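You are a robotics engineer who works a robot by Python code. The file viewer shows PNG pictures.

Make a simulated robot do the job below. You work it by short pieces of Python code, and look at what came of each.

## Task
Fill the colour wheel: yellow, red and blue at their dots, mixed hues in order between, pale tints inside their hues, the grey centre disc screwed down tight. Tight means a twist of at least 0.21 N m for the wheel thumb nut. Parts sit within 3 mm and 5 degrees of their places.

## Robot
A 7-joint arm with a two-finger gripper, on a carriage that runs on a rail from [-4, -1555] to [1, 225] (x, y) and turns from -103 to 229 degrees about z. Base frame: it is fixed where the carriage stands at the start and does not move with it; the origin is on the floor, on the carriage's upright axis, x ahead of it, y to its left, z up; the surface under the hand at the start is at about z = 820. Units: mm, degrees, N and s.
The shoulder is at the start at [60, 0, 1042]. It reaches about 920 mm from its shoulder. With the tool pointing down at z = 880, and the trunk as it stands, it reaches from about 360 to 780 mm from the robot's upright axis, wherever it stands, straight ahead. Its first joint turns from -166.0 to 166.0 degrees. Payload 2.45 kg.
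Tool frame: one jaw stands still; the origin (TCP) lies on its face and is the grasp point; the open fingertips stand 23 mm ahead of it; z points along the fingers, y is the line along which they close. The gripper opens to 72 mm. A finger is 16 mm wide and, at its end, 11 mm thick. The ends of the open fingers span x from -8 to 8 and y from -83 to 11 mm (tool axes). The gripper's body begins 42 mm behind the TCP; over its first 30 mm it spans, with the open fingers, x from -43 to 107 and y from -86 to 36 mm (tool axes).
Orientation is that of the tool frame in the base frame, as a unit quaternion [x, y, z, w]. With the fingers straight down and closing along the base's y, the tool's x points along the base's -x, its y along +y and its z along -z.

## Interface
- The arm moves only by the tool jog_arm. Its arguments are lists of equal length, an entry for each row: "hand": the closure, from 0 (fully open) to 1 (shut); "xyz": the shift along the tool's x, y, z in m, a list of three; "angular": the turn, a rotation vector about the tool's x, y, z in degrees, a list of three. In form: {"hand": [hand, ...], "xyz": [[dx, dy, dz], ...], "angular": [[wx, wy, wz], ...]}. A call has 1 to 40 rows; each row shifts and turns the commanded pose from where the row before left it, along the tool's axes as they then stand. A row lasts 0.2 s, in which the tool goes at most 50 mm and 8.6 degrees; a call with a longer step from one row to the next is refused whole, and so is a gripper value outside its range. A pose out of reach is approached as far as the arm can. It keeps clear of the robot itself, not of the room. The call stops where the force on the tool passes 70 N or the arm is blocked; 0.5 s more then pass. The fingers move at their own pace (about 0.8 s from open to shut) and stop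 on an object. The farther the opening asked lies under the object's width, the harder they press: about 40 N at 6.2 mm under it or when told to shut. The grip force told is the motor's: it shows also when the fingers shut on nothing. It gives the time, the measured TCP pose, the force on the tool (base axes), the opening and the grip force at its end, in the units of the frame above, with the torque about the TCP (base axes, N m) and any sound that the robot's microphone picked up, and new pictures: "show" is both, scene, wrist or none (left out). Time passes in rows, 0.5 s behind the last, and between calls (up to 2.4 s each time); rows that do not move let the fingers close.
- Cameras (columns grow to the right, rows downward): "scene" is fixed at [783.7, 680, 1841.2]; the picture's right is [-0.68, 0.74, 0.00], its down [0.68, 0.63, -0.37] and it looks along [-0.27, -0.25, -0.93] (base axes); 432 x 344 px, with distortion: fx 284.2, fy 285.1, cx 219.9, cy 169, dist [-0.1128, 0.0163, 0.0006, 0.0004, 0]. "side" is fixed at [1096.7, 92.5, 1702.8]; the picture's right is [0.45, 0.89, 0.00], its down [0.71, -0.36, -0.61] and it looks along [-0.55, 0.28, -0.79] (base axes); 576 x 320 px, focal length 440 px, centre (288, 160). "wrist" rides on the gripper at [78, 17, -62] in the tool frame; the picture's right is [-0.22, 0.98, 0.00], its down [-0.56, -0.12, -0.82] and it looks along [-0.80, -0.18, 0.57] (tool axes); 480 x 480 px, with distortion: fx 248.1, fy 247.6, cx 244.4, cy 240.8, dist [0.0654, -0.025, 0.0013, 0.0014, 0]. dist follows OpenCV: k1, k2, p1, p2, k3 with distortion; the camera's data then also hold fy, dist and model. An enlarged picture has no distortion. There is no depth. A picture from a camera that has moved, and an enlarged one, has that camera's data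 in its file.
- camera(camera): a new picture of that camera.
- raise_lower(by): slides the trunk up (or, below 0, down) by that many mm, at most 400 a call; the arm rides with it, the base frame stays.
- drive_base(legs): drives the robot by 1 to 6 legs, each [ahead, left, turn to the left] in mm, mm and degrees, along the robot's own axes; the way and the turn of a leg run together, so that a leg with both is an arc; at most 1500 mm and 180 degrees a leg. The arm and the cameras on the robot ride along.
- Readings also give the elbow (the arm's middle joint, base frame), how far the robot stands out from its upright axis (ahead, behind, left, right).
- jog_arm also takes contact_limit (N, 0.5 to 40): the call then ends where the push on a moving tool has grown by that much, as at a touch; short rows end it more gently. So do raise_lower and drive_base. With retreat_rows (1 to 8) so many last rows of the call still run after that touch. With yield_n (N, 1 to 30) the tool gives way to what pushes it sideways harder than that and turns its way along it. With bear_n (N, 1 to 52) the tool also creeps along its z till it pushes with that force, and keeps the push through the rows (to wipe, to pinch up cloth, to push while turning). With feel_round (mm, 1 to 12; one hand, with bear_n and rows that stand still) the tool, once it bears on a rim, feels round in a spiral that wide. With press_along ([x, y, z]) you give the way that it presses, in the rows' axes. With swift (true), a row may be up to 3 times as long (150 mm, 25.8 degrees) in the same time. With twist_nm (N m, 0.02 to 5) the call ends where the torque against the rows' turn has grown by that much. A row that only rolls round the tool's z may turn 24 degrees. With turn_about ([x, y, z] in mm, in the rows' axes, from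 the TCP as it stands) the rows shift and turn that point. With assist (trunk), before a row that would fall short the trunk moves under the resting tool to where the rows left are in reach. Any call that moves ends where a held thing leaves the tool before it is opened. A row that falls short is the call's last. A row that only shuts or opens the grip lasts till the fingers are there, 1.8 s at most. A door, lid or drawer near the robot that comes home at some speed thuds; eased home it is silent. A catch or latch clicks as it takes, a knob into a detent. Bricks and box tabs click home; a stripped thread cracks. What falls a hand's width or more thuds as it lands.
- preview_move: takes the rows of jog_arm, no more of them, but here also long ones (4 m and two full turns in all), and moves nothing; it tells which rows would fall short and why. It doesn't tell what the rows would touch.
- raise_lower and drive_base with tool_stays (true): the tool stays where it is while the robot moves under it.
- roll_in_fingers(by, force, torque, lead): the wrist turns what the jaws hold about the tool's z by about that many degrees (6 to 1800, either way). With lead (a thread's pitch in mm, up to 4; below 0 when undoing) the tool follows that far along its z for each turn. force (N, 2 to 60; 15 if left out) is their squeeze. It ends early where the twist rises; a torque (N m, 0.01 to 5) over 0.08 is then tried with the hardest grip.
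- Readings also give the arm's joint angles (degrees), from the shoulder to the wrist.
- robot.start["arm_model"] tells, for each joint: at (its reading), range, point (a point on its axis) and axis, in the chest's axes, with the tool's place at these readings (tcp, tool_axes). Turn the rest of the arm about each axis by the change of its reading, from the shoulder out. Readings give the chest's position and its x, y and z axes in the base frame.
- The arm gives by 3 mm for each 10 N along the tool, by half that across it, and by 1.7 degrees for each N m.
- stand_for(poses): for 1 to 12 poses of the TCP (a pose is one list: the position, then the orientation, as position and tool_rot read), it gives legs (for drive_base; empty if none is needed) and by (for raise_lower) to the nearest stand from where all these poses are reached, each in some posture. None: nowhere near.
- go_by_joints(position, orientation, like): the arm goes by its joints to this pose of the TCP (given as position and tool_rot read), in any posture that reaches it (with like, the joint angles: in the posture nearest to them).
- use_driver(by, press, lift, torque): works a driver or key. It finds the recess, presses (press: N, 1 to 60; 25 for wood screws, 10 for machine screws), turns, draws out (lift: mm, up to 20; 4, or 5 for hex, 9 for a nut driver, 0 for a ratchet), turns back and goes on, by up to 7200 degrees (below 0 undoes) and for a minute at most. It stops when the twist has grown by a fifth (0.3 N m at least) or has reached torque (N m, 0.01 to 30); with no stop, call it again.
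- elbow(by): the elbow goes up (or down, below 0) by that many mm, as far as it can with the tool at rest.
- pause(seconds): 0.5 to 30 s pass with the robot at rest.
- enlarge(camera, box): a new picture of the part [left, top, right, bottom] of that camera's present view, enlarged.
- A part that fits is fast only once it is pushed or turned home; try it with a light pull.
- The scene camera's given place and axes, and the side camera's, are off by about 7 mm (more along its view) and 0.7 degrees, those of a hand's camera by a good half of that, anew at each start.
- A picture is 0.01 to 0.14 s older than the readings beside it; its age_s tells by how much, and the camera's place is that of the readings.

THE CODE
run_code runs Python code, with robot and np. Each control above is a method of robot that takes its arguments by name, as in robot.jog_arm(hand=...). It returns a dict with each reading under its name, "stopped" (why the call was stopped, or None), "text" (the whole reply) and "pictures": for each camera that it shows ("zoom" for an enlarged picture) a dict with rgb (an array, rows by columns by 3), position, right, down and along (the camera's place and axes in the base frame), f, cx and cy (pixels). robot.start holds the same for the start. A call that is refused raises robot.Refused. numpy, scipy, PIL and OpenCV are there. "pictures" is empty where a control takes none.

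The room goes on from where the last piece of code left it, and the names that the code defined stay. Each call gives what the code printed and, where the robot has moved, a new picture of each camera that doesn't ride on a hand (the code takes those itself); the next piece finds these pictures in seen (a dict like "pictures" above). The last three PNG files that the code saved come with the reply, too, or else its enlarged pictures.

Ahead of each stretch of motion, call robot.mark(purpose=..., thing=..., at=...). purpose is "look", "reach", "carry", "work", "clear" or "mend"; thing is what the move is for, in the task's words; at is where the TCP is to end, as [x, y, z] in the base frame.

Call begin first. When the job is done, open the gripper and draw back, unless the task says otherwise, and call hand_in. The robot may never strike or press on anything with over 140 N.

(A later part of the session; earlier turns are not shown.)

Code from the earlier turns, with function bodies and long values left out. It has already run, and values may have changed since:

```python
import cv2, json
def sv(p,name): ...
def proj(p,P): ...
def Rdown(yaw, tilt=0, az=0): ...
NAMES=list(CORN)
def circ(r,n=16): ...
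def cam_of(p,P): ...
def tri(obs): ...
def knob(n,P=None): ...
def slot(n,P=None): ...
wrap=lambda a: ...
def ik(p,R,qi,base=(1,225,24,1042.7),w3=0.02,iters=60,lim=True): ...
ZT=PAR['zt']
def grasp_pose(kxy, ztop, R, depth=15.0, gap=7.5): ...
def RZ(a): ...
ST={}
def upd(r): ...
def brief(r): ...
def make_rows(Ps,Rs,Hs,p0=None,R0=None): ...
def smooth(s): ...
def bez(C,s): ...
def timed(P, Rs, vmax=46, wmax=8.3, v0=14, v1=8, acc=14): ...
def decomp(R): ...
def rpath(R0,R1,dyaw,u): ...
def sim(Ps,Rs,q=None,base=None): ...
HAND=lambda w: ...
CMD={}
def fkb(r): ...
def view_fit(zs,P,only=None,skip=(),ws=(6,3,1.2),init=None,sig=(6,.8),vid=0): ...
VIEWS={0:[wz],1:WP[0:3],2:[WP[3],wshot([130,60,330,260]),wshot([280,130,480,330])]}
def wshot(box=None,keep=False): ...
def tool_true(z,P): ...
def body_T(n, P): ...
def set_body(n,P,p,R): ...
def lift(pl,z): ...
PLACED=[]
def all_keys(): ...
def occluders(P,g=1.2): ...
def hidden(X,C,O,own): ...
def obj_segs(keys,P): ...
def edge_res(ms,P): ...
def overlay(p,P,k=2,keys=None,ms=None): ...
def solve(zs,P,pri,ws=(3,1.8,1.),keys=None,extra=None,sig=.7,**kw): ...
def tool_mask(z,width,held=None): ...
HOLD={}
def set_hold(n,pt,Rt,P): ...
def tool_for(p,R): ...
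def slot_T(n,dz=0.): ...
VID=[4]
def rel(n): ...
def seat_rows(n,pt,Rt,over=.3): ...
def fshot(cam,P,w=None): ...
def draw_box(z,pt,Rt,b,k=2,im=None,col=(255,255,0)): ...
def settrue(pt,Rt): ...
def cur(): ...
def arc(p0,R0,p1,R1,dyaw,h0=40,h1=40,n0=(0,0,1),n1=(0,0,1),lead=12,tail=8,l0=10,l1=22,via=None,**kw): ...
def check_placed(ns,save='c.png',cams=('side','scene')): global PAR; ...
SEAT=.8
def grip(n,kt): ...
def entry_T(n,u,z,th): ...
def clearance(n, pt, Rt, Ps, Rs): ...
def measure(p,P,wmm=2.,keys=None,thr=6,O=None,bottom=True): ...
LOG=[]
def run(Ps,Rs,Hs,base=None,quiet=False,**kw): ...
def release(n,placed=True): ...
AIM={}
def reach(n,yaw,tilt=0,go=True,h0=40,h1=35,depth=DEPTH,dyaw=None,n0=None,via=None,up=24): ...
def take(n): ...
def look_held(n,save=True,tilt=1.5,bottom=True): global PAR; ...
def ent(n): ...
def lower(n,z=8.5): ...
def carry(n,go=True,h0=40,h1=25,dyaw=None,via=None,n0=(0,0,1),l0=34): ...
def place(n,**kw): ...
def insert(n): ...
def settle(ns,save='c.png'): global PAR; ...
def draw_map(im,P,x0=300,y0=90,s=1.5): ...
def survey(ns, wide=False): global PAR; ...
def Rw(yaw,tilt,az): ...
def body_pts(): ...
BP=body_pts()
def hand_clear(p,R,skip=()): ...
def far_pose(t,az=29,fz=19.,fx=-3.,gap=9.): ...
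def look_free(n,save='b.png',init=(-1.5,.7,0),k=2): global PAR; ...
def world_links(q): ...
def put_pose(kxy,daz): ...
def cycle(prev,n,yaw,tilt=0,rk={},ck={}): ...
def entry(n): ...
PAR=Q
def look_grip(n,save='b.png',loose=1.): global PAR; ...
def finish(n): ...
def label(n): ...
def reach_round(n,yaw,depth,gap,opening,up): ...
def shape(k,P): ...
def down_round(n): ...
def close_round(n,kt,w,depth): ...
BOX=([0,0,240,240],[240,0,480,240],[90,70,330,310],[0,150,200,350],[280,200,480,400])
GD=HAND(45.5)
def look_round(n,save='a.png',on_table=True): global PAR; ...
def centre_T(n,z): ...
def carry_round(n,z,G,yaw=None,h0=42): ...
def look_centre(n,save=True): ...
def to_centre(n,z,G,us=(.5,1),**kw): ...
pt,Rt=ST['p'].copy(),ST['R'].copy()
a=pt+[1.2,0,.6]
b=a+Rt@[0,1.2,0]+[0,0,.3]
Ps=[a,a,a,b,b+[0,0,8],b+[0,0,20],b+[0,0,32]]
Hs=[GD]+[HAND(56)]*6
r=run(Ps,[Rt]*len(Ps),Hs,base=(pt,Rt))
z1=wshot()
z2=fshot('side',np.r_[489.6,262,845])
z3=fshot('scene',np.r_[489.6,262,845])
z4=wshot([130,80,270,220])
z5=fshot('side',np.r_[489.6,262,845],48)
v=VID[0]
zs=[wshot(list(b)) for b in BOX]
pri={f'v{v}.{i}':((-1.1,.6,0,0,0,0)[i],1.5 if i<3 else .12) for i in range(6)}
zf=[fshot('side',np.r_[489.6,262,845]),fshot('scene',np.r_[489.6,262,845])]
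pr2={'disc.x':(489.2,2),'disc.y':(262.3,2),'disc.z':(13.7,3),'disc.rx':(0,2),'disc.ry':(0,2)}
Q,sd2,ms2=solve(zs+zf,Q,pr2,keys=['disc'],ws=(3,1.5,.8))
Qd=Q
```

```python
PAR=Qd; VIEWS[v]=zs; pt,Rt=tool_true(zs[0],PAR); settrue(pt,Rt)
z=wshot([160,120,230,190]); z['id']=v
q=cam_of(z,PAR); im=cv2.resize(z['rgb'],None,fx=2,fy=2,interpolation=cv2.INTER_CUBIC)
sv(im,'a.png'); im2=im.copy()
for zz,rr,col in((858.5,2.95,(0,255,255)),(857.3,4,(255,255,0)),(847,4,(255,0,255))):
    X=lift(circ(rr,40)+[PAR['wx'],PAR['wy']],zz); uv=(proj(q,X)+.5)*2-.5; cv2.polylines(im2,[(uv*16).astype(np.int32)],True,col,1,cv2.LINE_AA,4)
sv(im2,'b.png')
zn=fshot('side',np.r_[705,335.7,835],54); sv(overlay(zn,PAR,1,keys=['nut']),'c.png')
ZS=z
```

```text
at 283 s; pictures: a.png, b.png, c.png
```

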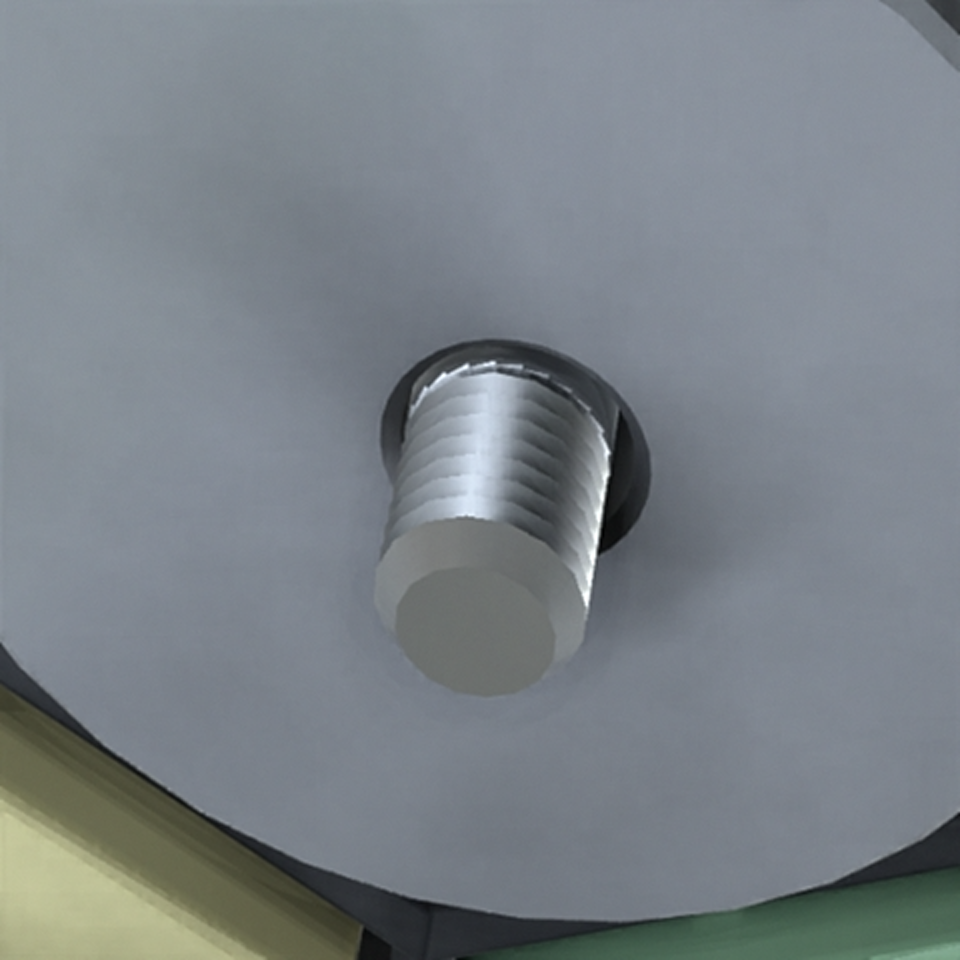

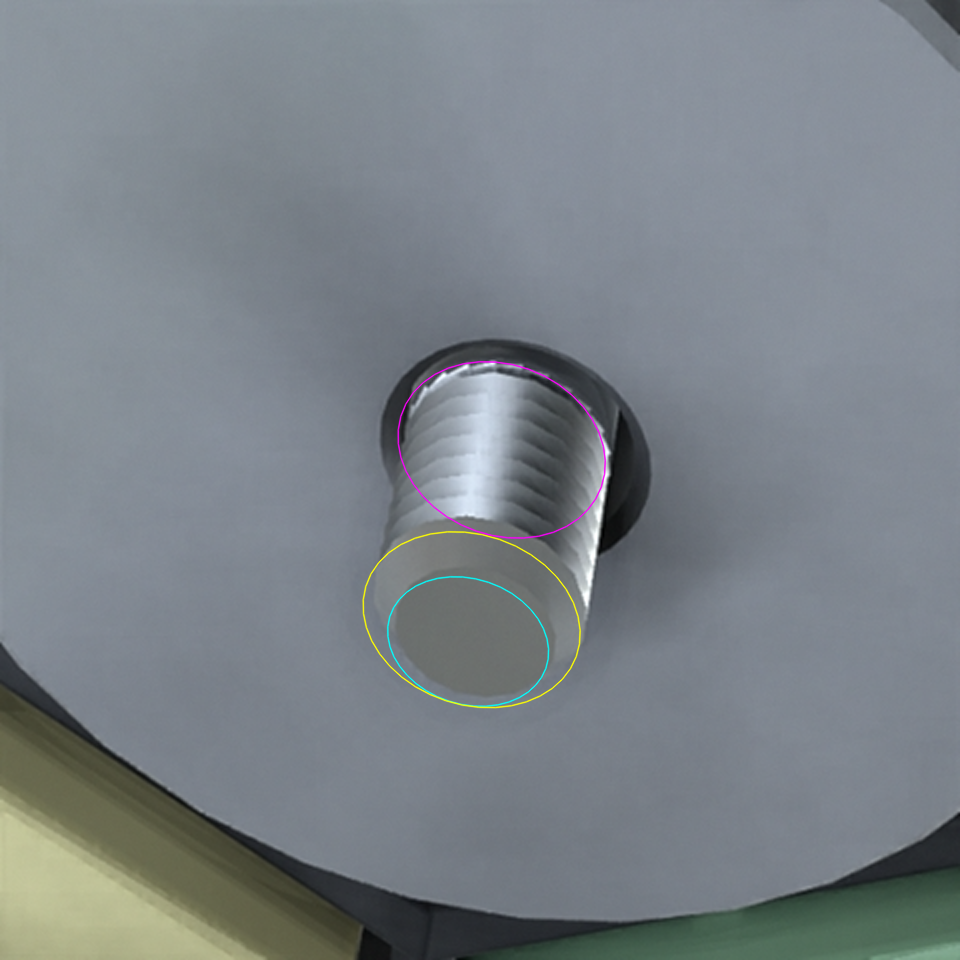

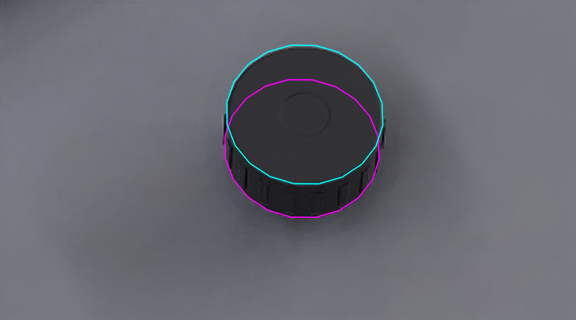

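```python
print(robot.start['arm_model'])
print(BP.min(0),BP.max(0),len(BP))
za=fshot('side',np.r_[770,320,860],170); zb=fshot('scene',np.r_[770,320,860],120)
sv(cv2.resize(za['rgb'],None,fx=1.6,fy=1.6),'a.png'); sv(cv2.resize(zb['rgb'],None,fx=2,fy=2),'b.png')
```

```text
{'at': [-9.75, 1.04, 1.22, 132.13, -14.52, 54.64, -3.5], 'range': [[-164.0, 164.0], [-84.0, 118.0], [-147.0, 147.0], [2.0, 147.0], [-164.0, 164.0], [-164.0, 164.0], [-172.0, 172.0]], 'point': [[60.0, 0.0, -168.4], [60.0, 0.0, 0.0], [62.2, 0.4, 121.7], [104.9, 8.5, 405.1], [204.8, 27.9, 362.1], [362.6, 58.6, 211.3], [362.6, 58.6, 141.3]], 'axis': [[0.0, 0.0, -1.0], [-0.1693, 0.9856, 0.0], [0.018, 0.0031, 0.9998], [-0.1902, 0.9817, 0.0004], [0.716, 0.139, -0.6842], [0.0529, 0.8643, -0.5002], [0.0, 0.0, -1.0]], 'slides': [False, False, False, False, False, False, False], 'tcp': [362.6, 58.6, 29.7], 'tool_axes': [[-1.0, 0.0, 0.0], [0.0, 1.0, 0.0], [0.0, 0.0, -1.0]]}
[ -52.  -86. -200.] [107.  52.  23.] 126
at 283 s; pictures: a.png, b.png
```

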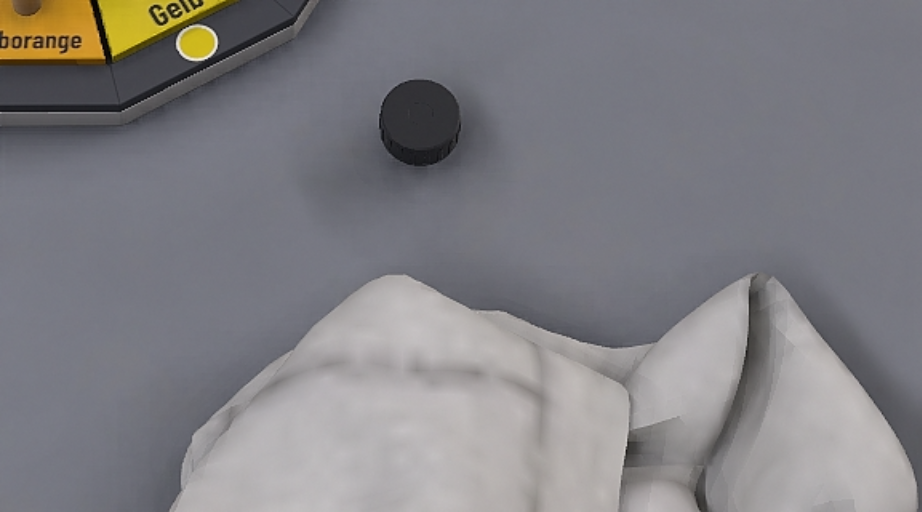

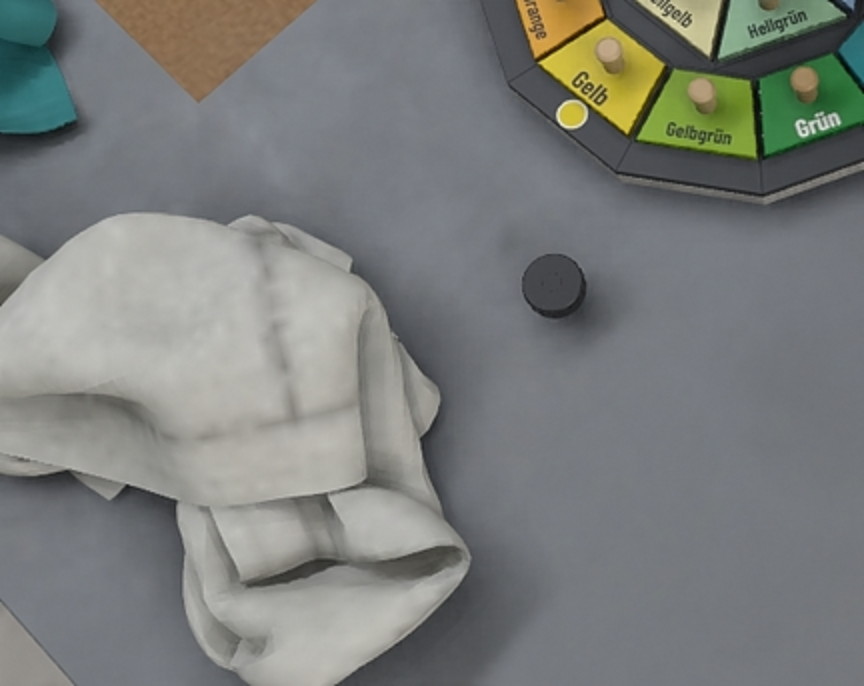

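```python
pt,Rt=cur(); n='nut'; yaw=15; depth=12.5; gap=5; opening=42
Rg=Rdown(yaw); top=np.r_[PAR[n+'.x'],PAR[n+'.y'],ZT+PAR[n+'.h']]; pg=top-Rg@[0,-(PAR[n+'.r']+gap),23-depth]; ph=pg+[0,0,24]; AIM.update(R=Rg,depth=depth,gap=gap,open=HAND(opening))
dy=wrap(yaw-decomp(Rt)[0]); Ps,Rs=arc(pt,Rt,ph,Rg,dy,h0=18,h1=26,lead=8,tail=8,l0=4,l1=6,v0=12,v1=6,acc=12); Qs,E=sim(Ps,Rs)
Hs=np.r_[np.linspace(CMD['h'],HAND(opening),len(Ps)-2),HAND(opening),HAND(opening)]
pv=robot.preview_move(**make_rows(np.vstack([Ps,pg]),list(Rs)+[Rg],np.r_[Hs,Hs[-1]],pt,Rt))['text']; print(pv)
print(len(Ps),Ps.round(0).tolist(),Qs[-1].round(0),[hand_clear(p_,R_)[1] for p_,R_ in zip(Ps,Rs)],'max x',max((BP@R_.T+p_)[:,0].max() for p_,R_ in zip(list(Ps)+[pg],list(Rs)+[Rg])))
assert pv.startswith('every') and min(hand_clear(p_,R_)[1] for p_,R_ in zip(Ps,Rs))>8
robot.mark(purpose='reach',thing=label(n),at=pg.tolist()); r=run(Ps,Rs,Hs,base=(pt,Rt))
z1=wshot(); sv(z1['rgb'],'a.png'); z2=wshot([100,90,300,290]); Q=dict(PAR); sv(overlay(z2,Q,2,keys=['nut']),'b.png')
```

```text
every row is in reach
10 [[474.0, 276.0, 911.0], [499.0, 285.0, 915.0], [533.0, 297.0, 917.0], [569.0, 310.0, 916.0], [604.0, 322.0, 915.0], [639.0, 334.0, 912.0], [668.0, 344.0, 908.0], [689.0, 352.0, 902.0], [700.0, 356.0, 891.0], [700.0, 356.0, 882.0]] [ 11.  52.  -5.  64. -17.  76. -29.] [np.float64(21.3), np.float64(25.8), np.float64(27.4), np.float64(27.3), np.float64(25.9), np.float64(44.4), np.float64(64.7), np.float64(58.6), np.float64(47.2), np.float64(38.0)] max x 749.8746813249186
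t 285.1 pos [701.3, 353.7, 881.8] F [-0.2, 0.5, -0.4] T [0.01, 0.02, -0.01] w 41.7 ff 0.1 q [10.2, 52.8, -7.4, 62.6, -15.1, 76.7, -30.4] chest [0.8, 218.5, 951.4] stop: None 
   err [ 1.65 -2.13  0.18] [0.   0.   0.06]
at 285 s; pictures: scene, side, a.png, b.png
```

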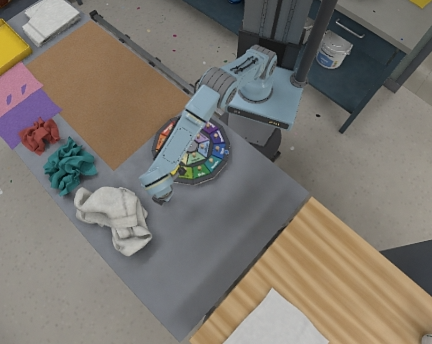

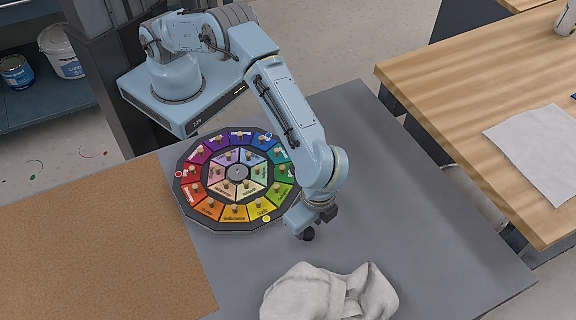

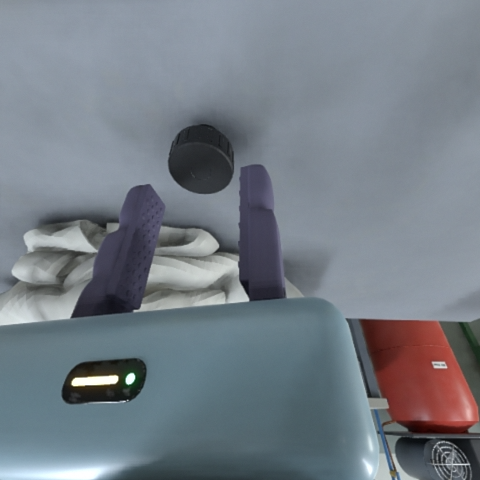

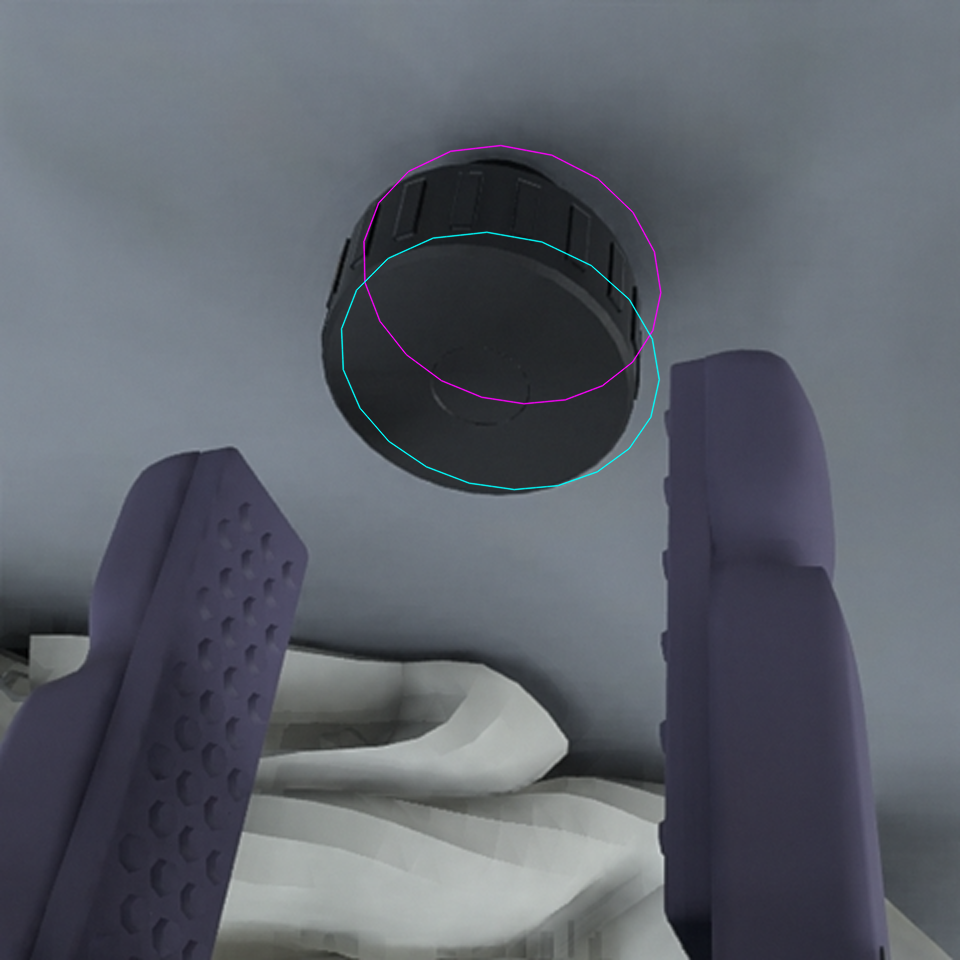

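```python
z3=wshot([150,108,254,212]); Q=dict(PAR); Q['nut.x']+=1.2; Q['nut.y']-=1.8
pr={'nut.x':(Q['nut.x'],3),'nut.y':(Q['nut.y'],3),'nut.r':(15.9,.4),'nut.h':(26.5,.7),'nut.b':(12.05,1)}
Q,sd,ms=solve([z2,z3],Q,pr,keys=['nut'],ws=(2.5,1.2,.7)); print({k:round(Q[k],2) for k in pr},{k:round(float(s),2) for k,s in sd.items()},[len(m['i']) for m in ms])
im=overlay(z3,Q,2,keys=['nut'],ms=ms); sv((255*(im/255.)**.6).astype(np.uint8),'a.png')
print('top in tool',ST['R'].T@(np.r_[Q['nut.x'],Q['nut.y'],ZT+Q['nut.h']]-ST['p']))
```

```text
{'nut.x': 706.49, 'nut.y': 333.45, 'nut.r': 15.87, 'nut.h': 26.18, 'nut.b': 12.63} {'nut.x': 0.44, 'nut.y': 0.11, 'nut.r': 0.1, 'nut.h': 0.54, 'nut.b': 0.64} [25, 25]
top in tool [  0.25 -20.9   35.  ]
at 285 s; pictures: a.png
```

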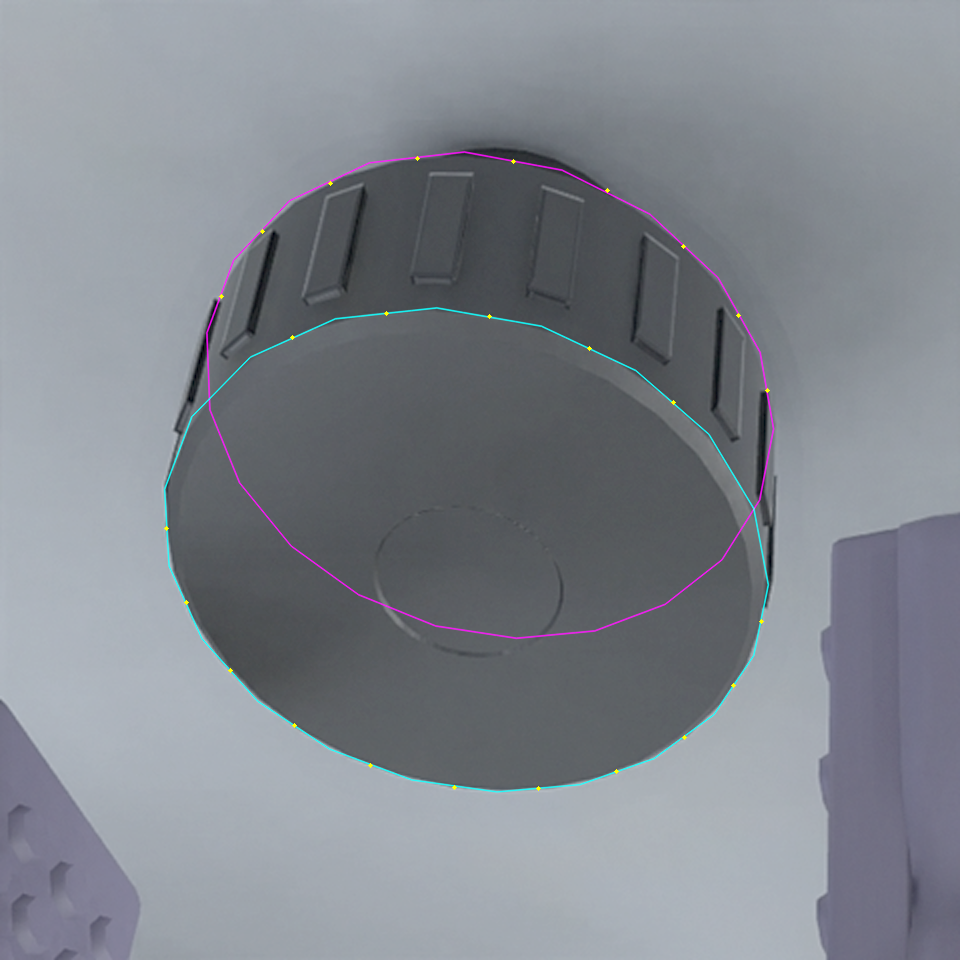

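```python
PAR['nut.r']=15.87; PAR['nut.h']=26.3; PAR['nut.b']=12.5
def nut_in_tool(guess,save='a.png',free=('x','y'),box=None):
    # fit the nut against the tool as read; guess = top centre in the tool frame
    pt,Rt=ST['p'],ST['R']; top=pt+Rt@guess; Q=dict(PAR); Q.update({'nut.x':top[0],'nut.y':top[1],'nut.z':top[2]-ZT-PAR['nut.h'],'nut.rx':0.,'nut.ry':0.})
    z0=wshot(); u=proj(cam_of(z0,Q),(top-[0,0,7])[None])[0]; 
    zs=[wshot([int(u[0]-w),int(u[1]-w),int(u[0]+w),int(u[1]+w)]) for w in(62,90)]
    pr={f'nut.{k}':(Q[f'nut.{k}'],dict(x=2,y=2,z=.7,rx=1.5,ry=1.5)[k]) for k in free}
    Q,sd,ms=solve(zs,Q,pr,keys=['nut'],ws=(2,1.1,.6)); p,R=body_T('nut',Q); kt=Rt.T@(p+R@[0,0,Q['nut.h']]-pt)
    e=np.abs(np.concatenate(edge_res(ms,Q))); print('nut top in tool',kt,'axis in tool',Rt.T@R[:,2],'sd',np.array(list(sd.values())),'n',len(e),'med',np.median(e).round(2))
    if save: im=overlay(zs[0],Q,2,keys=['nut'],ms=ms); sv((255*(im/255.)**.6).astype(np.uint8),save)
    return kt,Q
pt,Rt=ST['p'].copy(),ST['R'].copy(); Rg=AIM['R']; top=np.r_[706.49,333.45,ZT+26.2]; pg=top-Rg@[0,-(15.87+4.5),23-12.5]; dz=pt[2]-pg[2]; print(pg,dz)
Ps=[np.r_[pg[:2],pt[2]-dz*u] for u in(.25,.6,.87,1)]; r=run(Ps,[Rg]*4,[AIM['open']]*4,base=(pt,Rt))
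kt,Q=nut_in_tool(ST['R'].T@(top-ST['p']))
```

```text
[701.22 353.13 857.32] 24.47779583687327
t 286.4 pos [697.9, 353.9, 859.7] F [-0.5, 0.1, -0.1] T [-0.03, -0.01, 0.01] w 41.7 ff 0.1 q [10.4, 53.8, -7.1, 64.8, -13.7, 72.7, -29.3] chest [0.7, 218.5, 951.4] stop: None 
   err [-3.32  0.77  2.38] [0.   0.   0.17]
nut top in tool [ -3.62 -20.63  12.88] axis in tool [ 0.  0. -1.] sd [0.13 0.12] n 39 med 0.66
at 286 s; pictures: scene, side, a.png
```

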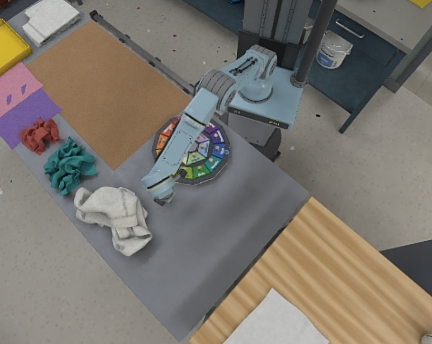

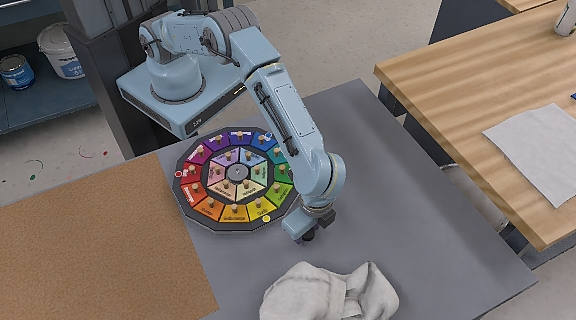

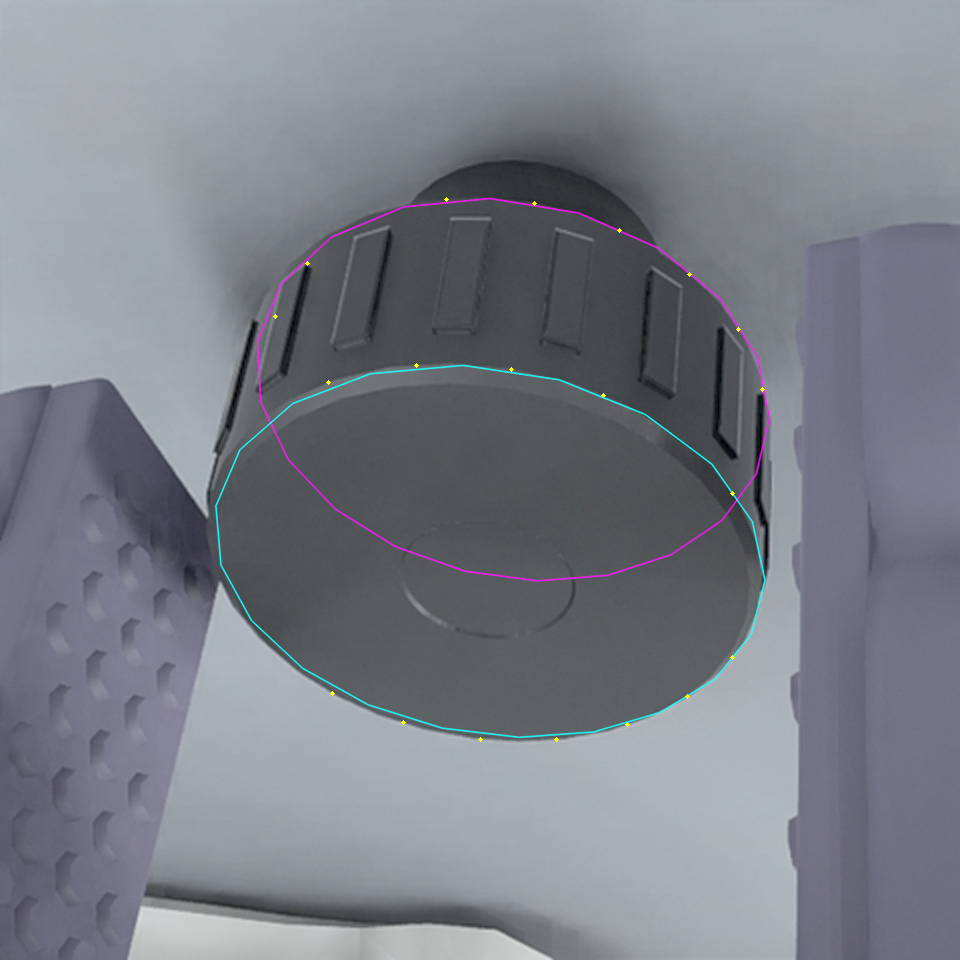

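```python
kt,Q=nut_in_tool(kt+[.5,0,-.7],free=('x','y','z'))
kt,Q=nut_in_tool(kt,free=('x','y','z'))
for L in LOG[-14:]: print(round(L['t'],1),'move',(L['target'][0]-L['base'][0]).round(1),'got',(L['p']-L['before']['p']).round(1),'dq',(L['q']-L['before']['q']).round(1))
```

```text
nut top in tool [ -2.49 -20.45  11.71] axis in tool [ 0.  0. -1.] sd [0.28 0.1  0.25] n 40 med 0.26
nut top in tool [ -2.41 -20.41  11.62] axis in tool [ 0.  0. -1.] sd [0.27 0.1  0.24] n 43 med 0.29
245.2 move [-155.7 -229.1   28.6] got [-155.4 -227.6   29.7] dq [  42.1  -33.4   43.4   59.2  -24.3  -45.3 -163.1]
246.0 move [-0.1 -1.2 -8.2] got [-2.3 -2.5 -8.3] dq [ 0.5  0.7  0.1  0.8  0.4 -2.3  0.2]
247.8 move [ 3.   0.5 -8.2] got [ 3.7 -0.8 -8.1] dq [-0.3  3.7  0.3 -5.8 -2.1 12.4 -4.7]
249.1 move [-1.8 -0.8  1.5] got [-0.4  0.   1. ] dq [ 0.1 -0.1  0.   0.2  0.  -0.1  0. ]
251.8 move [ 42.4 316.9  -7.2] got [ 43.  318.6  -9.1] dq [-39.8  16.8 -10.5 -34.5   1.3  19.8  66.9]
252.8 move [ -1.5  -1.8 -18.1] got [ -2.7  -5.5 -16.1] dq [ 0.2  0.4 -0.1  2.5  0.8 -4.3  1.6]
253.7 move [ 2.1  1.8 -1.3] got [ 1.4  2.2 -2.6] dq [-0.2  0.4 -0.1 -0.4 -0.1  0.1  0.1]
256.5 move [-104.7 -304.1   49.4] got [-105.1 -300.8   48.8] dq [ 28.9 -27.1  -1.   43.7   8.2 -20.  -23.4]
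257.4 move [ 0.5 -2.5 -9.1] got [ 1.7 -3.5 -7.6] dq [ 0.2  1.  -0.1  0.3  0.3 -1.6  0.1]
258.8 move [ -0.7  -0.1 -21.1] got [-1.6 -0.4 -2.1] dq [ 0.   0.2  0.   0.2  0.1 -0.5  0.2]
262.7 move [ 0.   0.4 -8.6] got [ 0.2  0.  -0.1] dq [ 0.1  0.3  0.2 -0.5 -0.2  1.2 -0.5]
282.7 move [ 0.1  0.5 32.9] got [ 0.9  2.1 29. ] dq [ 0.1 -3.1  0.4 -2.1 -1.3  6.7 -1.8]
285.1 move [232.7  82.5 -16.3] got [233.2  80.9 -16.1] dq [-12.4  31.1 -11.5 -58.3  -1.1  33.1  37. ]
286.4 move [ -0.1  -0.6 -24.5] got [ -3.4   0.2 -22.1] dq [ 0.2  1.   0.3  2.2  1.4 -4.   1.1]
at 286 s; pictures: a.png
```

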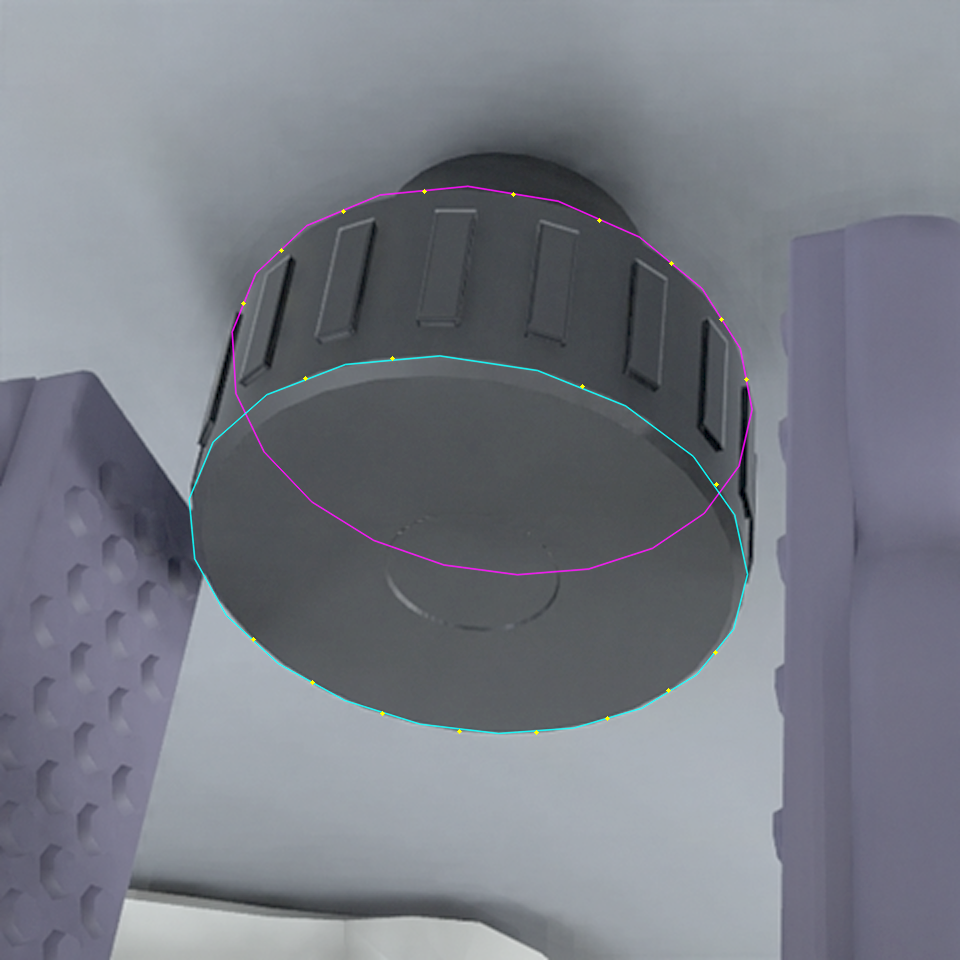

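```python
pt,Rt=ST['p'].copy(),ST['R'].copy(); sh=Rt@[-2.9,-3.4,1.0]
r=run([pt+sh*.7,pt+sh],[Rdown(15)]*2,[HAND(39),HAND(37)],base=(pt,Rt))
k0=ST['R'].T@(pt+Rt@kt-ST['p']); print(k0)
kt,Q=nut_in_tool(k0,free=('x','y','z'))
```

```text
t 286.9 pos [702.8, 351.0, 857.2] F [0.3, 0.8, -0.4] T [-0.01, 0.04, -0.01] w 36.6 ff 0.0 q [10.7, 54.4, -7.1, 63.7, -13.9, 73.3, -29.7] chest [0.8, 218.5, 951.4] stop: None 
   err [ 1.21 -0.38 -1.5 ] [0.   0.   0.17]
[  1.56 -16.33   9.12]
nut top in tool [  1.1  -17.14  10.26] axis in tool [ 0.  0. -1.] sd [0.34 0.2  0.32] n 33 med 0.51
at 287 s; pictures: scene, side, a.png
```

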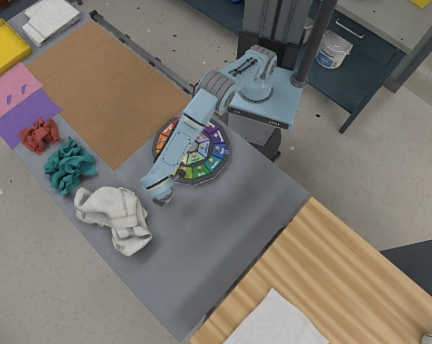

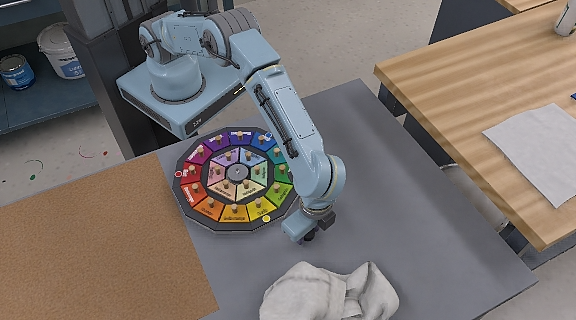

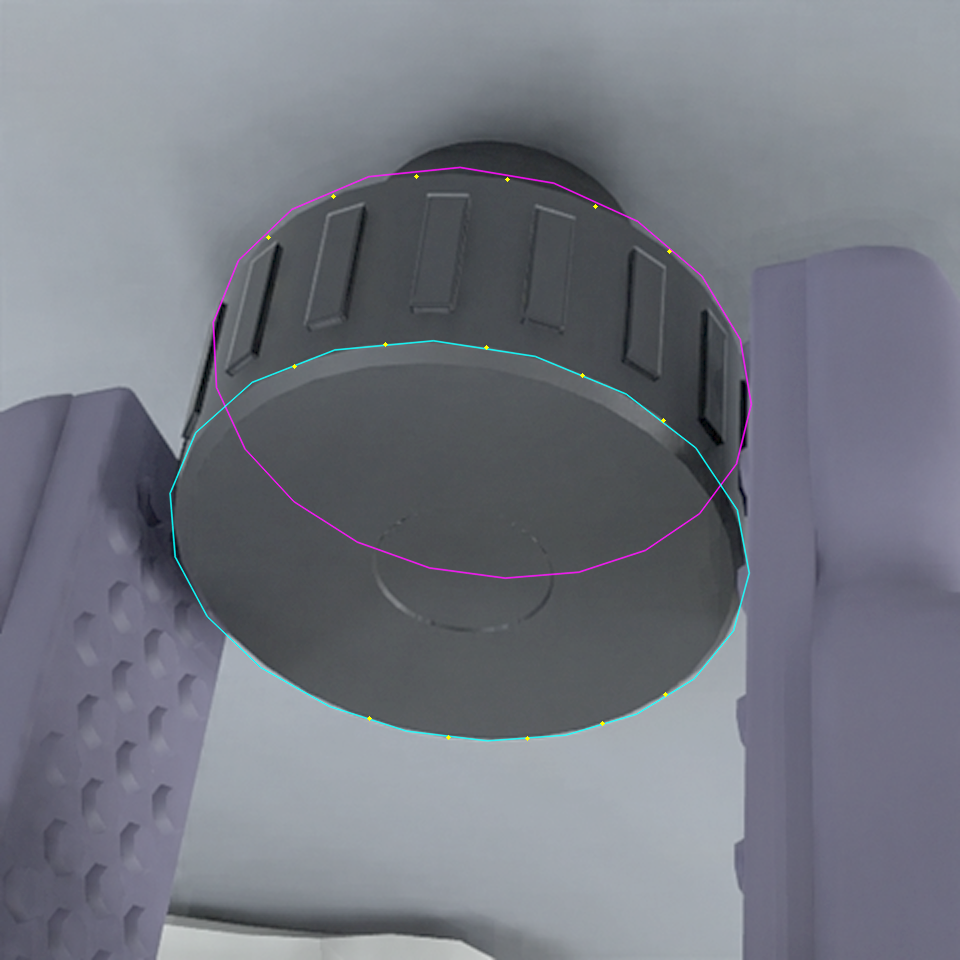

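```python
pt,Rt=ST['p'].copy(),ST['R'].copy(); sh=Rt@[.6,-.5,0]; GN=HAND(28.5)
r=run([pt+sh,pt+sh],[Rt]*2,[HAND(34),GN],base=(pt,Rt))
kt,Q=nut_in_tool(np.array([.3,-16.,10.2]),free=('x','y','z'))
```

```text
t 287.8 pos [702.2, 350.3, 857.6] F [1.0, -0.1, 0.1] T [-0.01, -0.02, 0.02] w 30.7 ff 11.3 q [10.7, 54.3, -7.1, 64.0, -13.8, 73.1, -29.3] chest [0.8, 218.5, 951.4] stop: None 
   err [-0.15 -0.06  0.4 ] [ 0.    0.   -0.47]
nut top in tool [ -0.89 -15.07  10.36] axis in tool [ 0.  0. -1.] sd [0.3  0.16 0.28] n 34 med 0.27
at 288 s; pictures: scene, side, a.png
```

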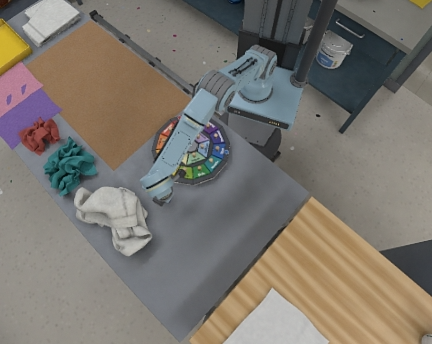

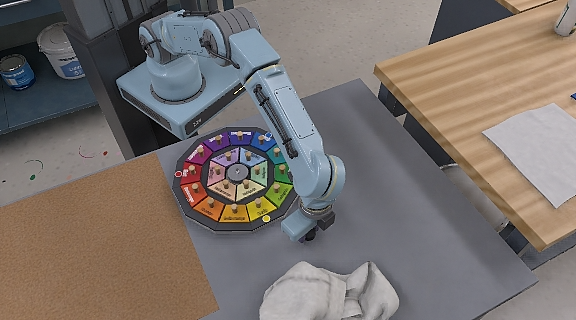

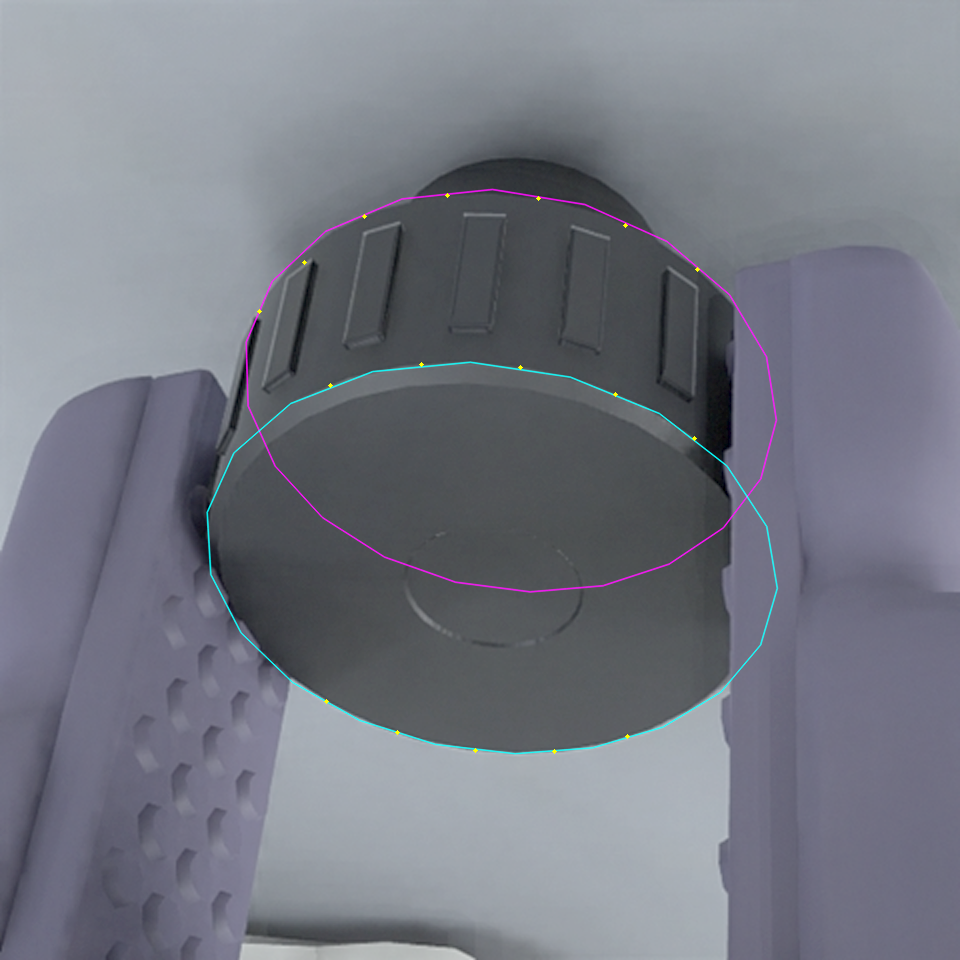

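```python
n='nut'; pt,Rt=ST['p']+[-1.3,1.5,0],ST['R'].copy(); settrue(pt,Rt)
HOLD.update(n='nut',p=np.array([-.9,-15.1,10.4+26.3]),R=Rt.T@np.eye(3)); PAR['nut.a']=0.; GN=HAND(25.2)
dy=152-decomp(Rt)[0]; R1=Rdown(152); p1=np.array([PAR['wx'],PAR['wy'],867.])-R1@HOLD['p']
# path of the nut itself, the tool follows
pb=pt+Rt@HOLD['p']; pe=np.array([PAR['wx'],PAR['wy'],867.])
Pb,Rs=arc(pb,Rt,pe,R1,dy,h0=52,h1=16,lead=14,tail=6,l0=26,l1=7,v0=12,v1=4,acc=10)
Ps=np.array([p-R@HOLD['p'] for p,R in zip(Pb,Rs)]); Qs,E=sim(Ps,Rs)
K=np.array([np.r_[knob(m),866.3] for m in NAMES]); PP=np.vstack([np.linspace(a,b,6) for a,b in zip(np.vstack([pb,Pb[:-1]]),Pb)])
gap=np.hypot((np.linalg.norm(PP[:,None,:2]-K[None,:,:2],axis=2)-7.5-16).clip(0),(PP[:,None,2]-K[None,:,2]).clip(0)).min()
print(len(Ps),Pb.round(0).tolist(),Qs[-1].round(0),'gap',gap,min(hand_clear(p_,R_)[1] for p_,R_ in zip(Ps[1:],Rs[1:])))
print([(round(float(X[:,0].max())),round(float(X[X[:,0].argmax(),2]))) for X in [BP@R_.T+p_ for p_,R_ in zip(Ps[:8],Rs[:8])]])
pv=robot.preview_move(**make_rows(Ps,Rs,[GN]*len(Ps),pt,Rt))['text']; print(pv)
PLAN=(Ps,Rs,pt,Rt)
```

```text
19 [[706.0, 337.0, 837.0], [705.0, 337.0, 857.0], [698.0, 335.0, 873.0], [685.0, 330.0, 882.0], [671.0, 325.0, 886.0], [657.0, 320.0, 889.0], [643.0, 315.0, 891.0], [629.0, 311.0, 892.0], [616.0, 306.0, 893.0], [602.0, 301.0, 893.0], [588.0, 297.0, 893.0], [575.0, 292.0, 893.0], [561.0, 287.0, 892.0], [546.0, 282.0, 891.0], [531.0, 277.0, 890.0], [515.0, 271.0, 887.0], [498.0, 265.0, 883.0], [490.0, 262.0, 874.0], [490.0, 262.0, 867.0]] [  32.   23.   12.  118.  -19.   46. -156.] gap 20.025683259068256 16.7
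[(751, 1056), (750, 936), (751, 952), (744, 960), (736, 965), (726, 968), (715, 970), (702, 971)]
every row is in reach
at 288 s; pictures: scene, side
```

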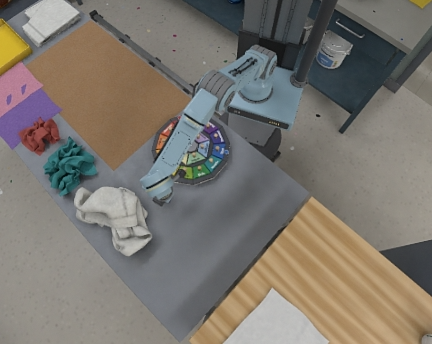

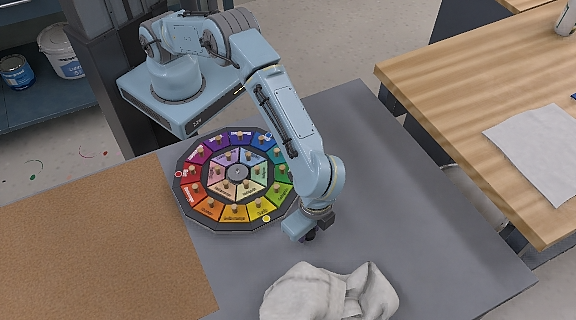

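```python
Ps,Rs,pt,Rt=PLAN
robot.mark(purpose='carry',thing=label('nut'),at=(Ps[-1]-[0,0,11]).tolist()); r=run(Ps,Rs,[GN]*len(Ps),base=(pt,Rt)); assert r['stopped'] is None
def look_tool(save='b.png'):
    global PAR
    VID[0]+=1; v=VID[0]; zs=[wshot(list(b)) for b in BOX]
    for z in zs: z['id']=v
    pri={f'v{v}.{i}':((-1.1,.6,0,0,0,0)[i],1.5 if i<3 else .12) for i in range(6)}; Q=dict(PAR); Q.update({k:pri[k][0] for k in pri})
    b=ST['p']+[-1.1,.6,0]+ST['R']@HOLD['p']; Q.update({'nut.x':b[0],'nut.y':b[1],'nut.z':b[2]-ZT})
    Q,sd,ms=solve(zs,Q,pri,keys=[k for k in all_keys() if k[0]!='k' and k!='nut'],ws=(3,1.8,.9))
    print('view',np.array([Q[k] for k in pri]),'sd',np.array(list(sd.values()))[:3],'n',sum(len(m['i']) for m in ms),'med',np.median(abs(np.concatenate(edge_res(ms,Q)))).round(2))
    pt,Rt=tool_true(zs[0],Q); b=pt+Rt@HOLD['p']; Q.update({'nut.x':b[0],'nut.y':b[1],'nut.z':b[2]-ZT}); PAR=Q; VIEWS[v]=zs; settrue(pt,Rt)
    if save: sv(overlay(zs[2],PAR,2,ms=ms),save)
    return pt,Rt
kt,Q=nut_in_tool(np.array([-.9,-15.,10.4]),free=('x','y','z'))
pt,Rt=look_tool(); print('boss bottom',pt+Rt@(kt+[0,0,26.3]),'tool z',Rt[:,2])
```

```text
t 292.1 pos [483.7, 247.3, 903.2] F [-0.4, -0.4, 0.3] T [-0.01, -0.01, 0.01] w 30.0 ff 30.0 q [43.5, 24.9, 26.2, 117.6, -29.1, 47.8, -147.5] chest [0.7, 218.5, 951.4] stop: None 
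   err [ 0.41 -0.97 -0.5 ] [ 0.06  0.22 -0.02]
nut top in tool [ -0.87 -14.84  10.5 ] axis in tool [-0.  0. -1.] sd [0.2  0.28 0.28] n 30 med 0.24
view [-0.06  1.22 -1.18 -0.   -0.05 -0.05] sd [0.13 0.12 0.13] n 547 med 0.35
boss bottom [489.95 261.96 865.13] tool z [-0. -0. -1.]
at 292 s; pictures: scene, side, a.png, b.png
```

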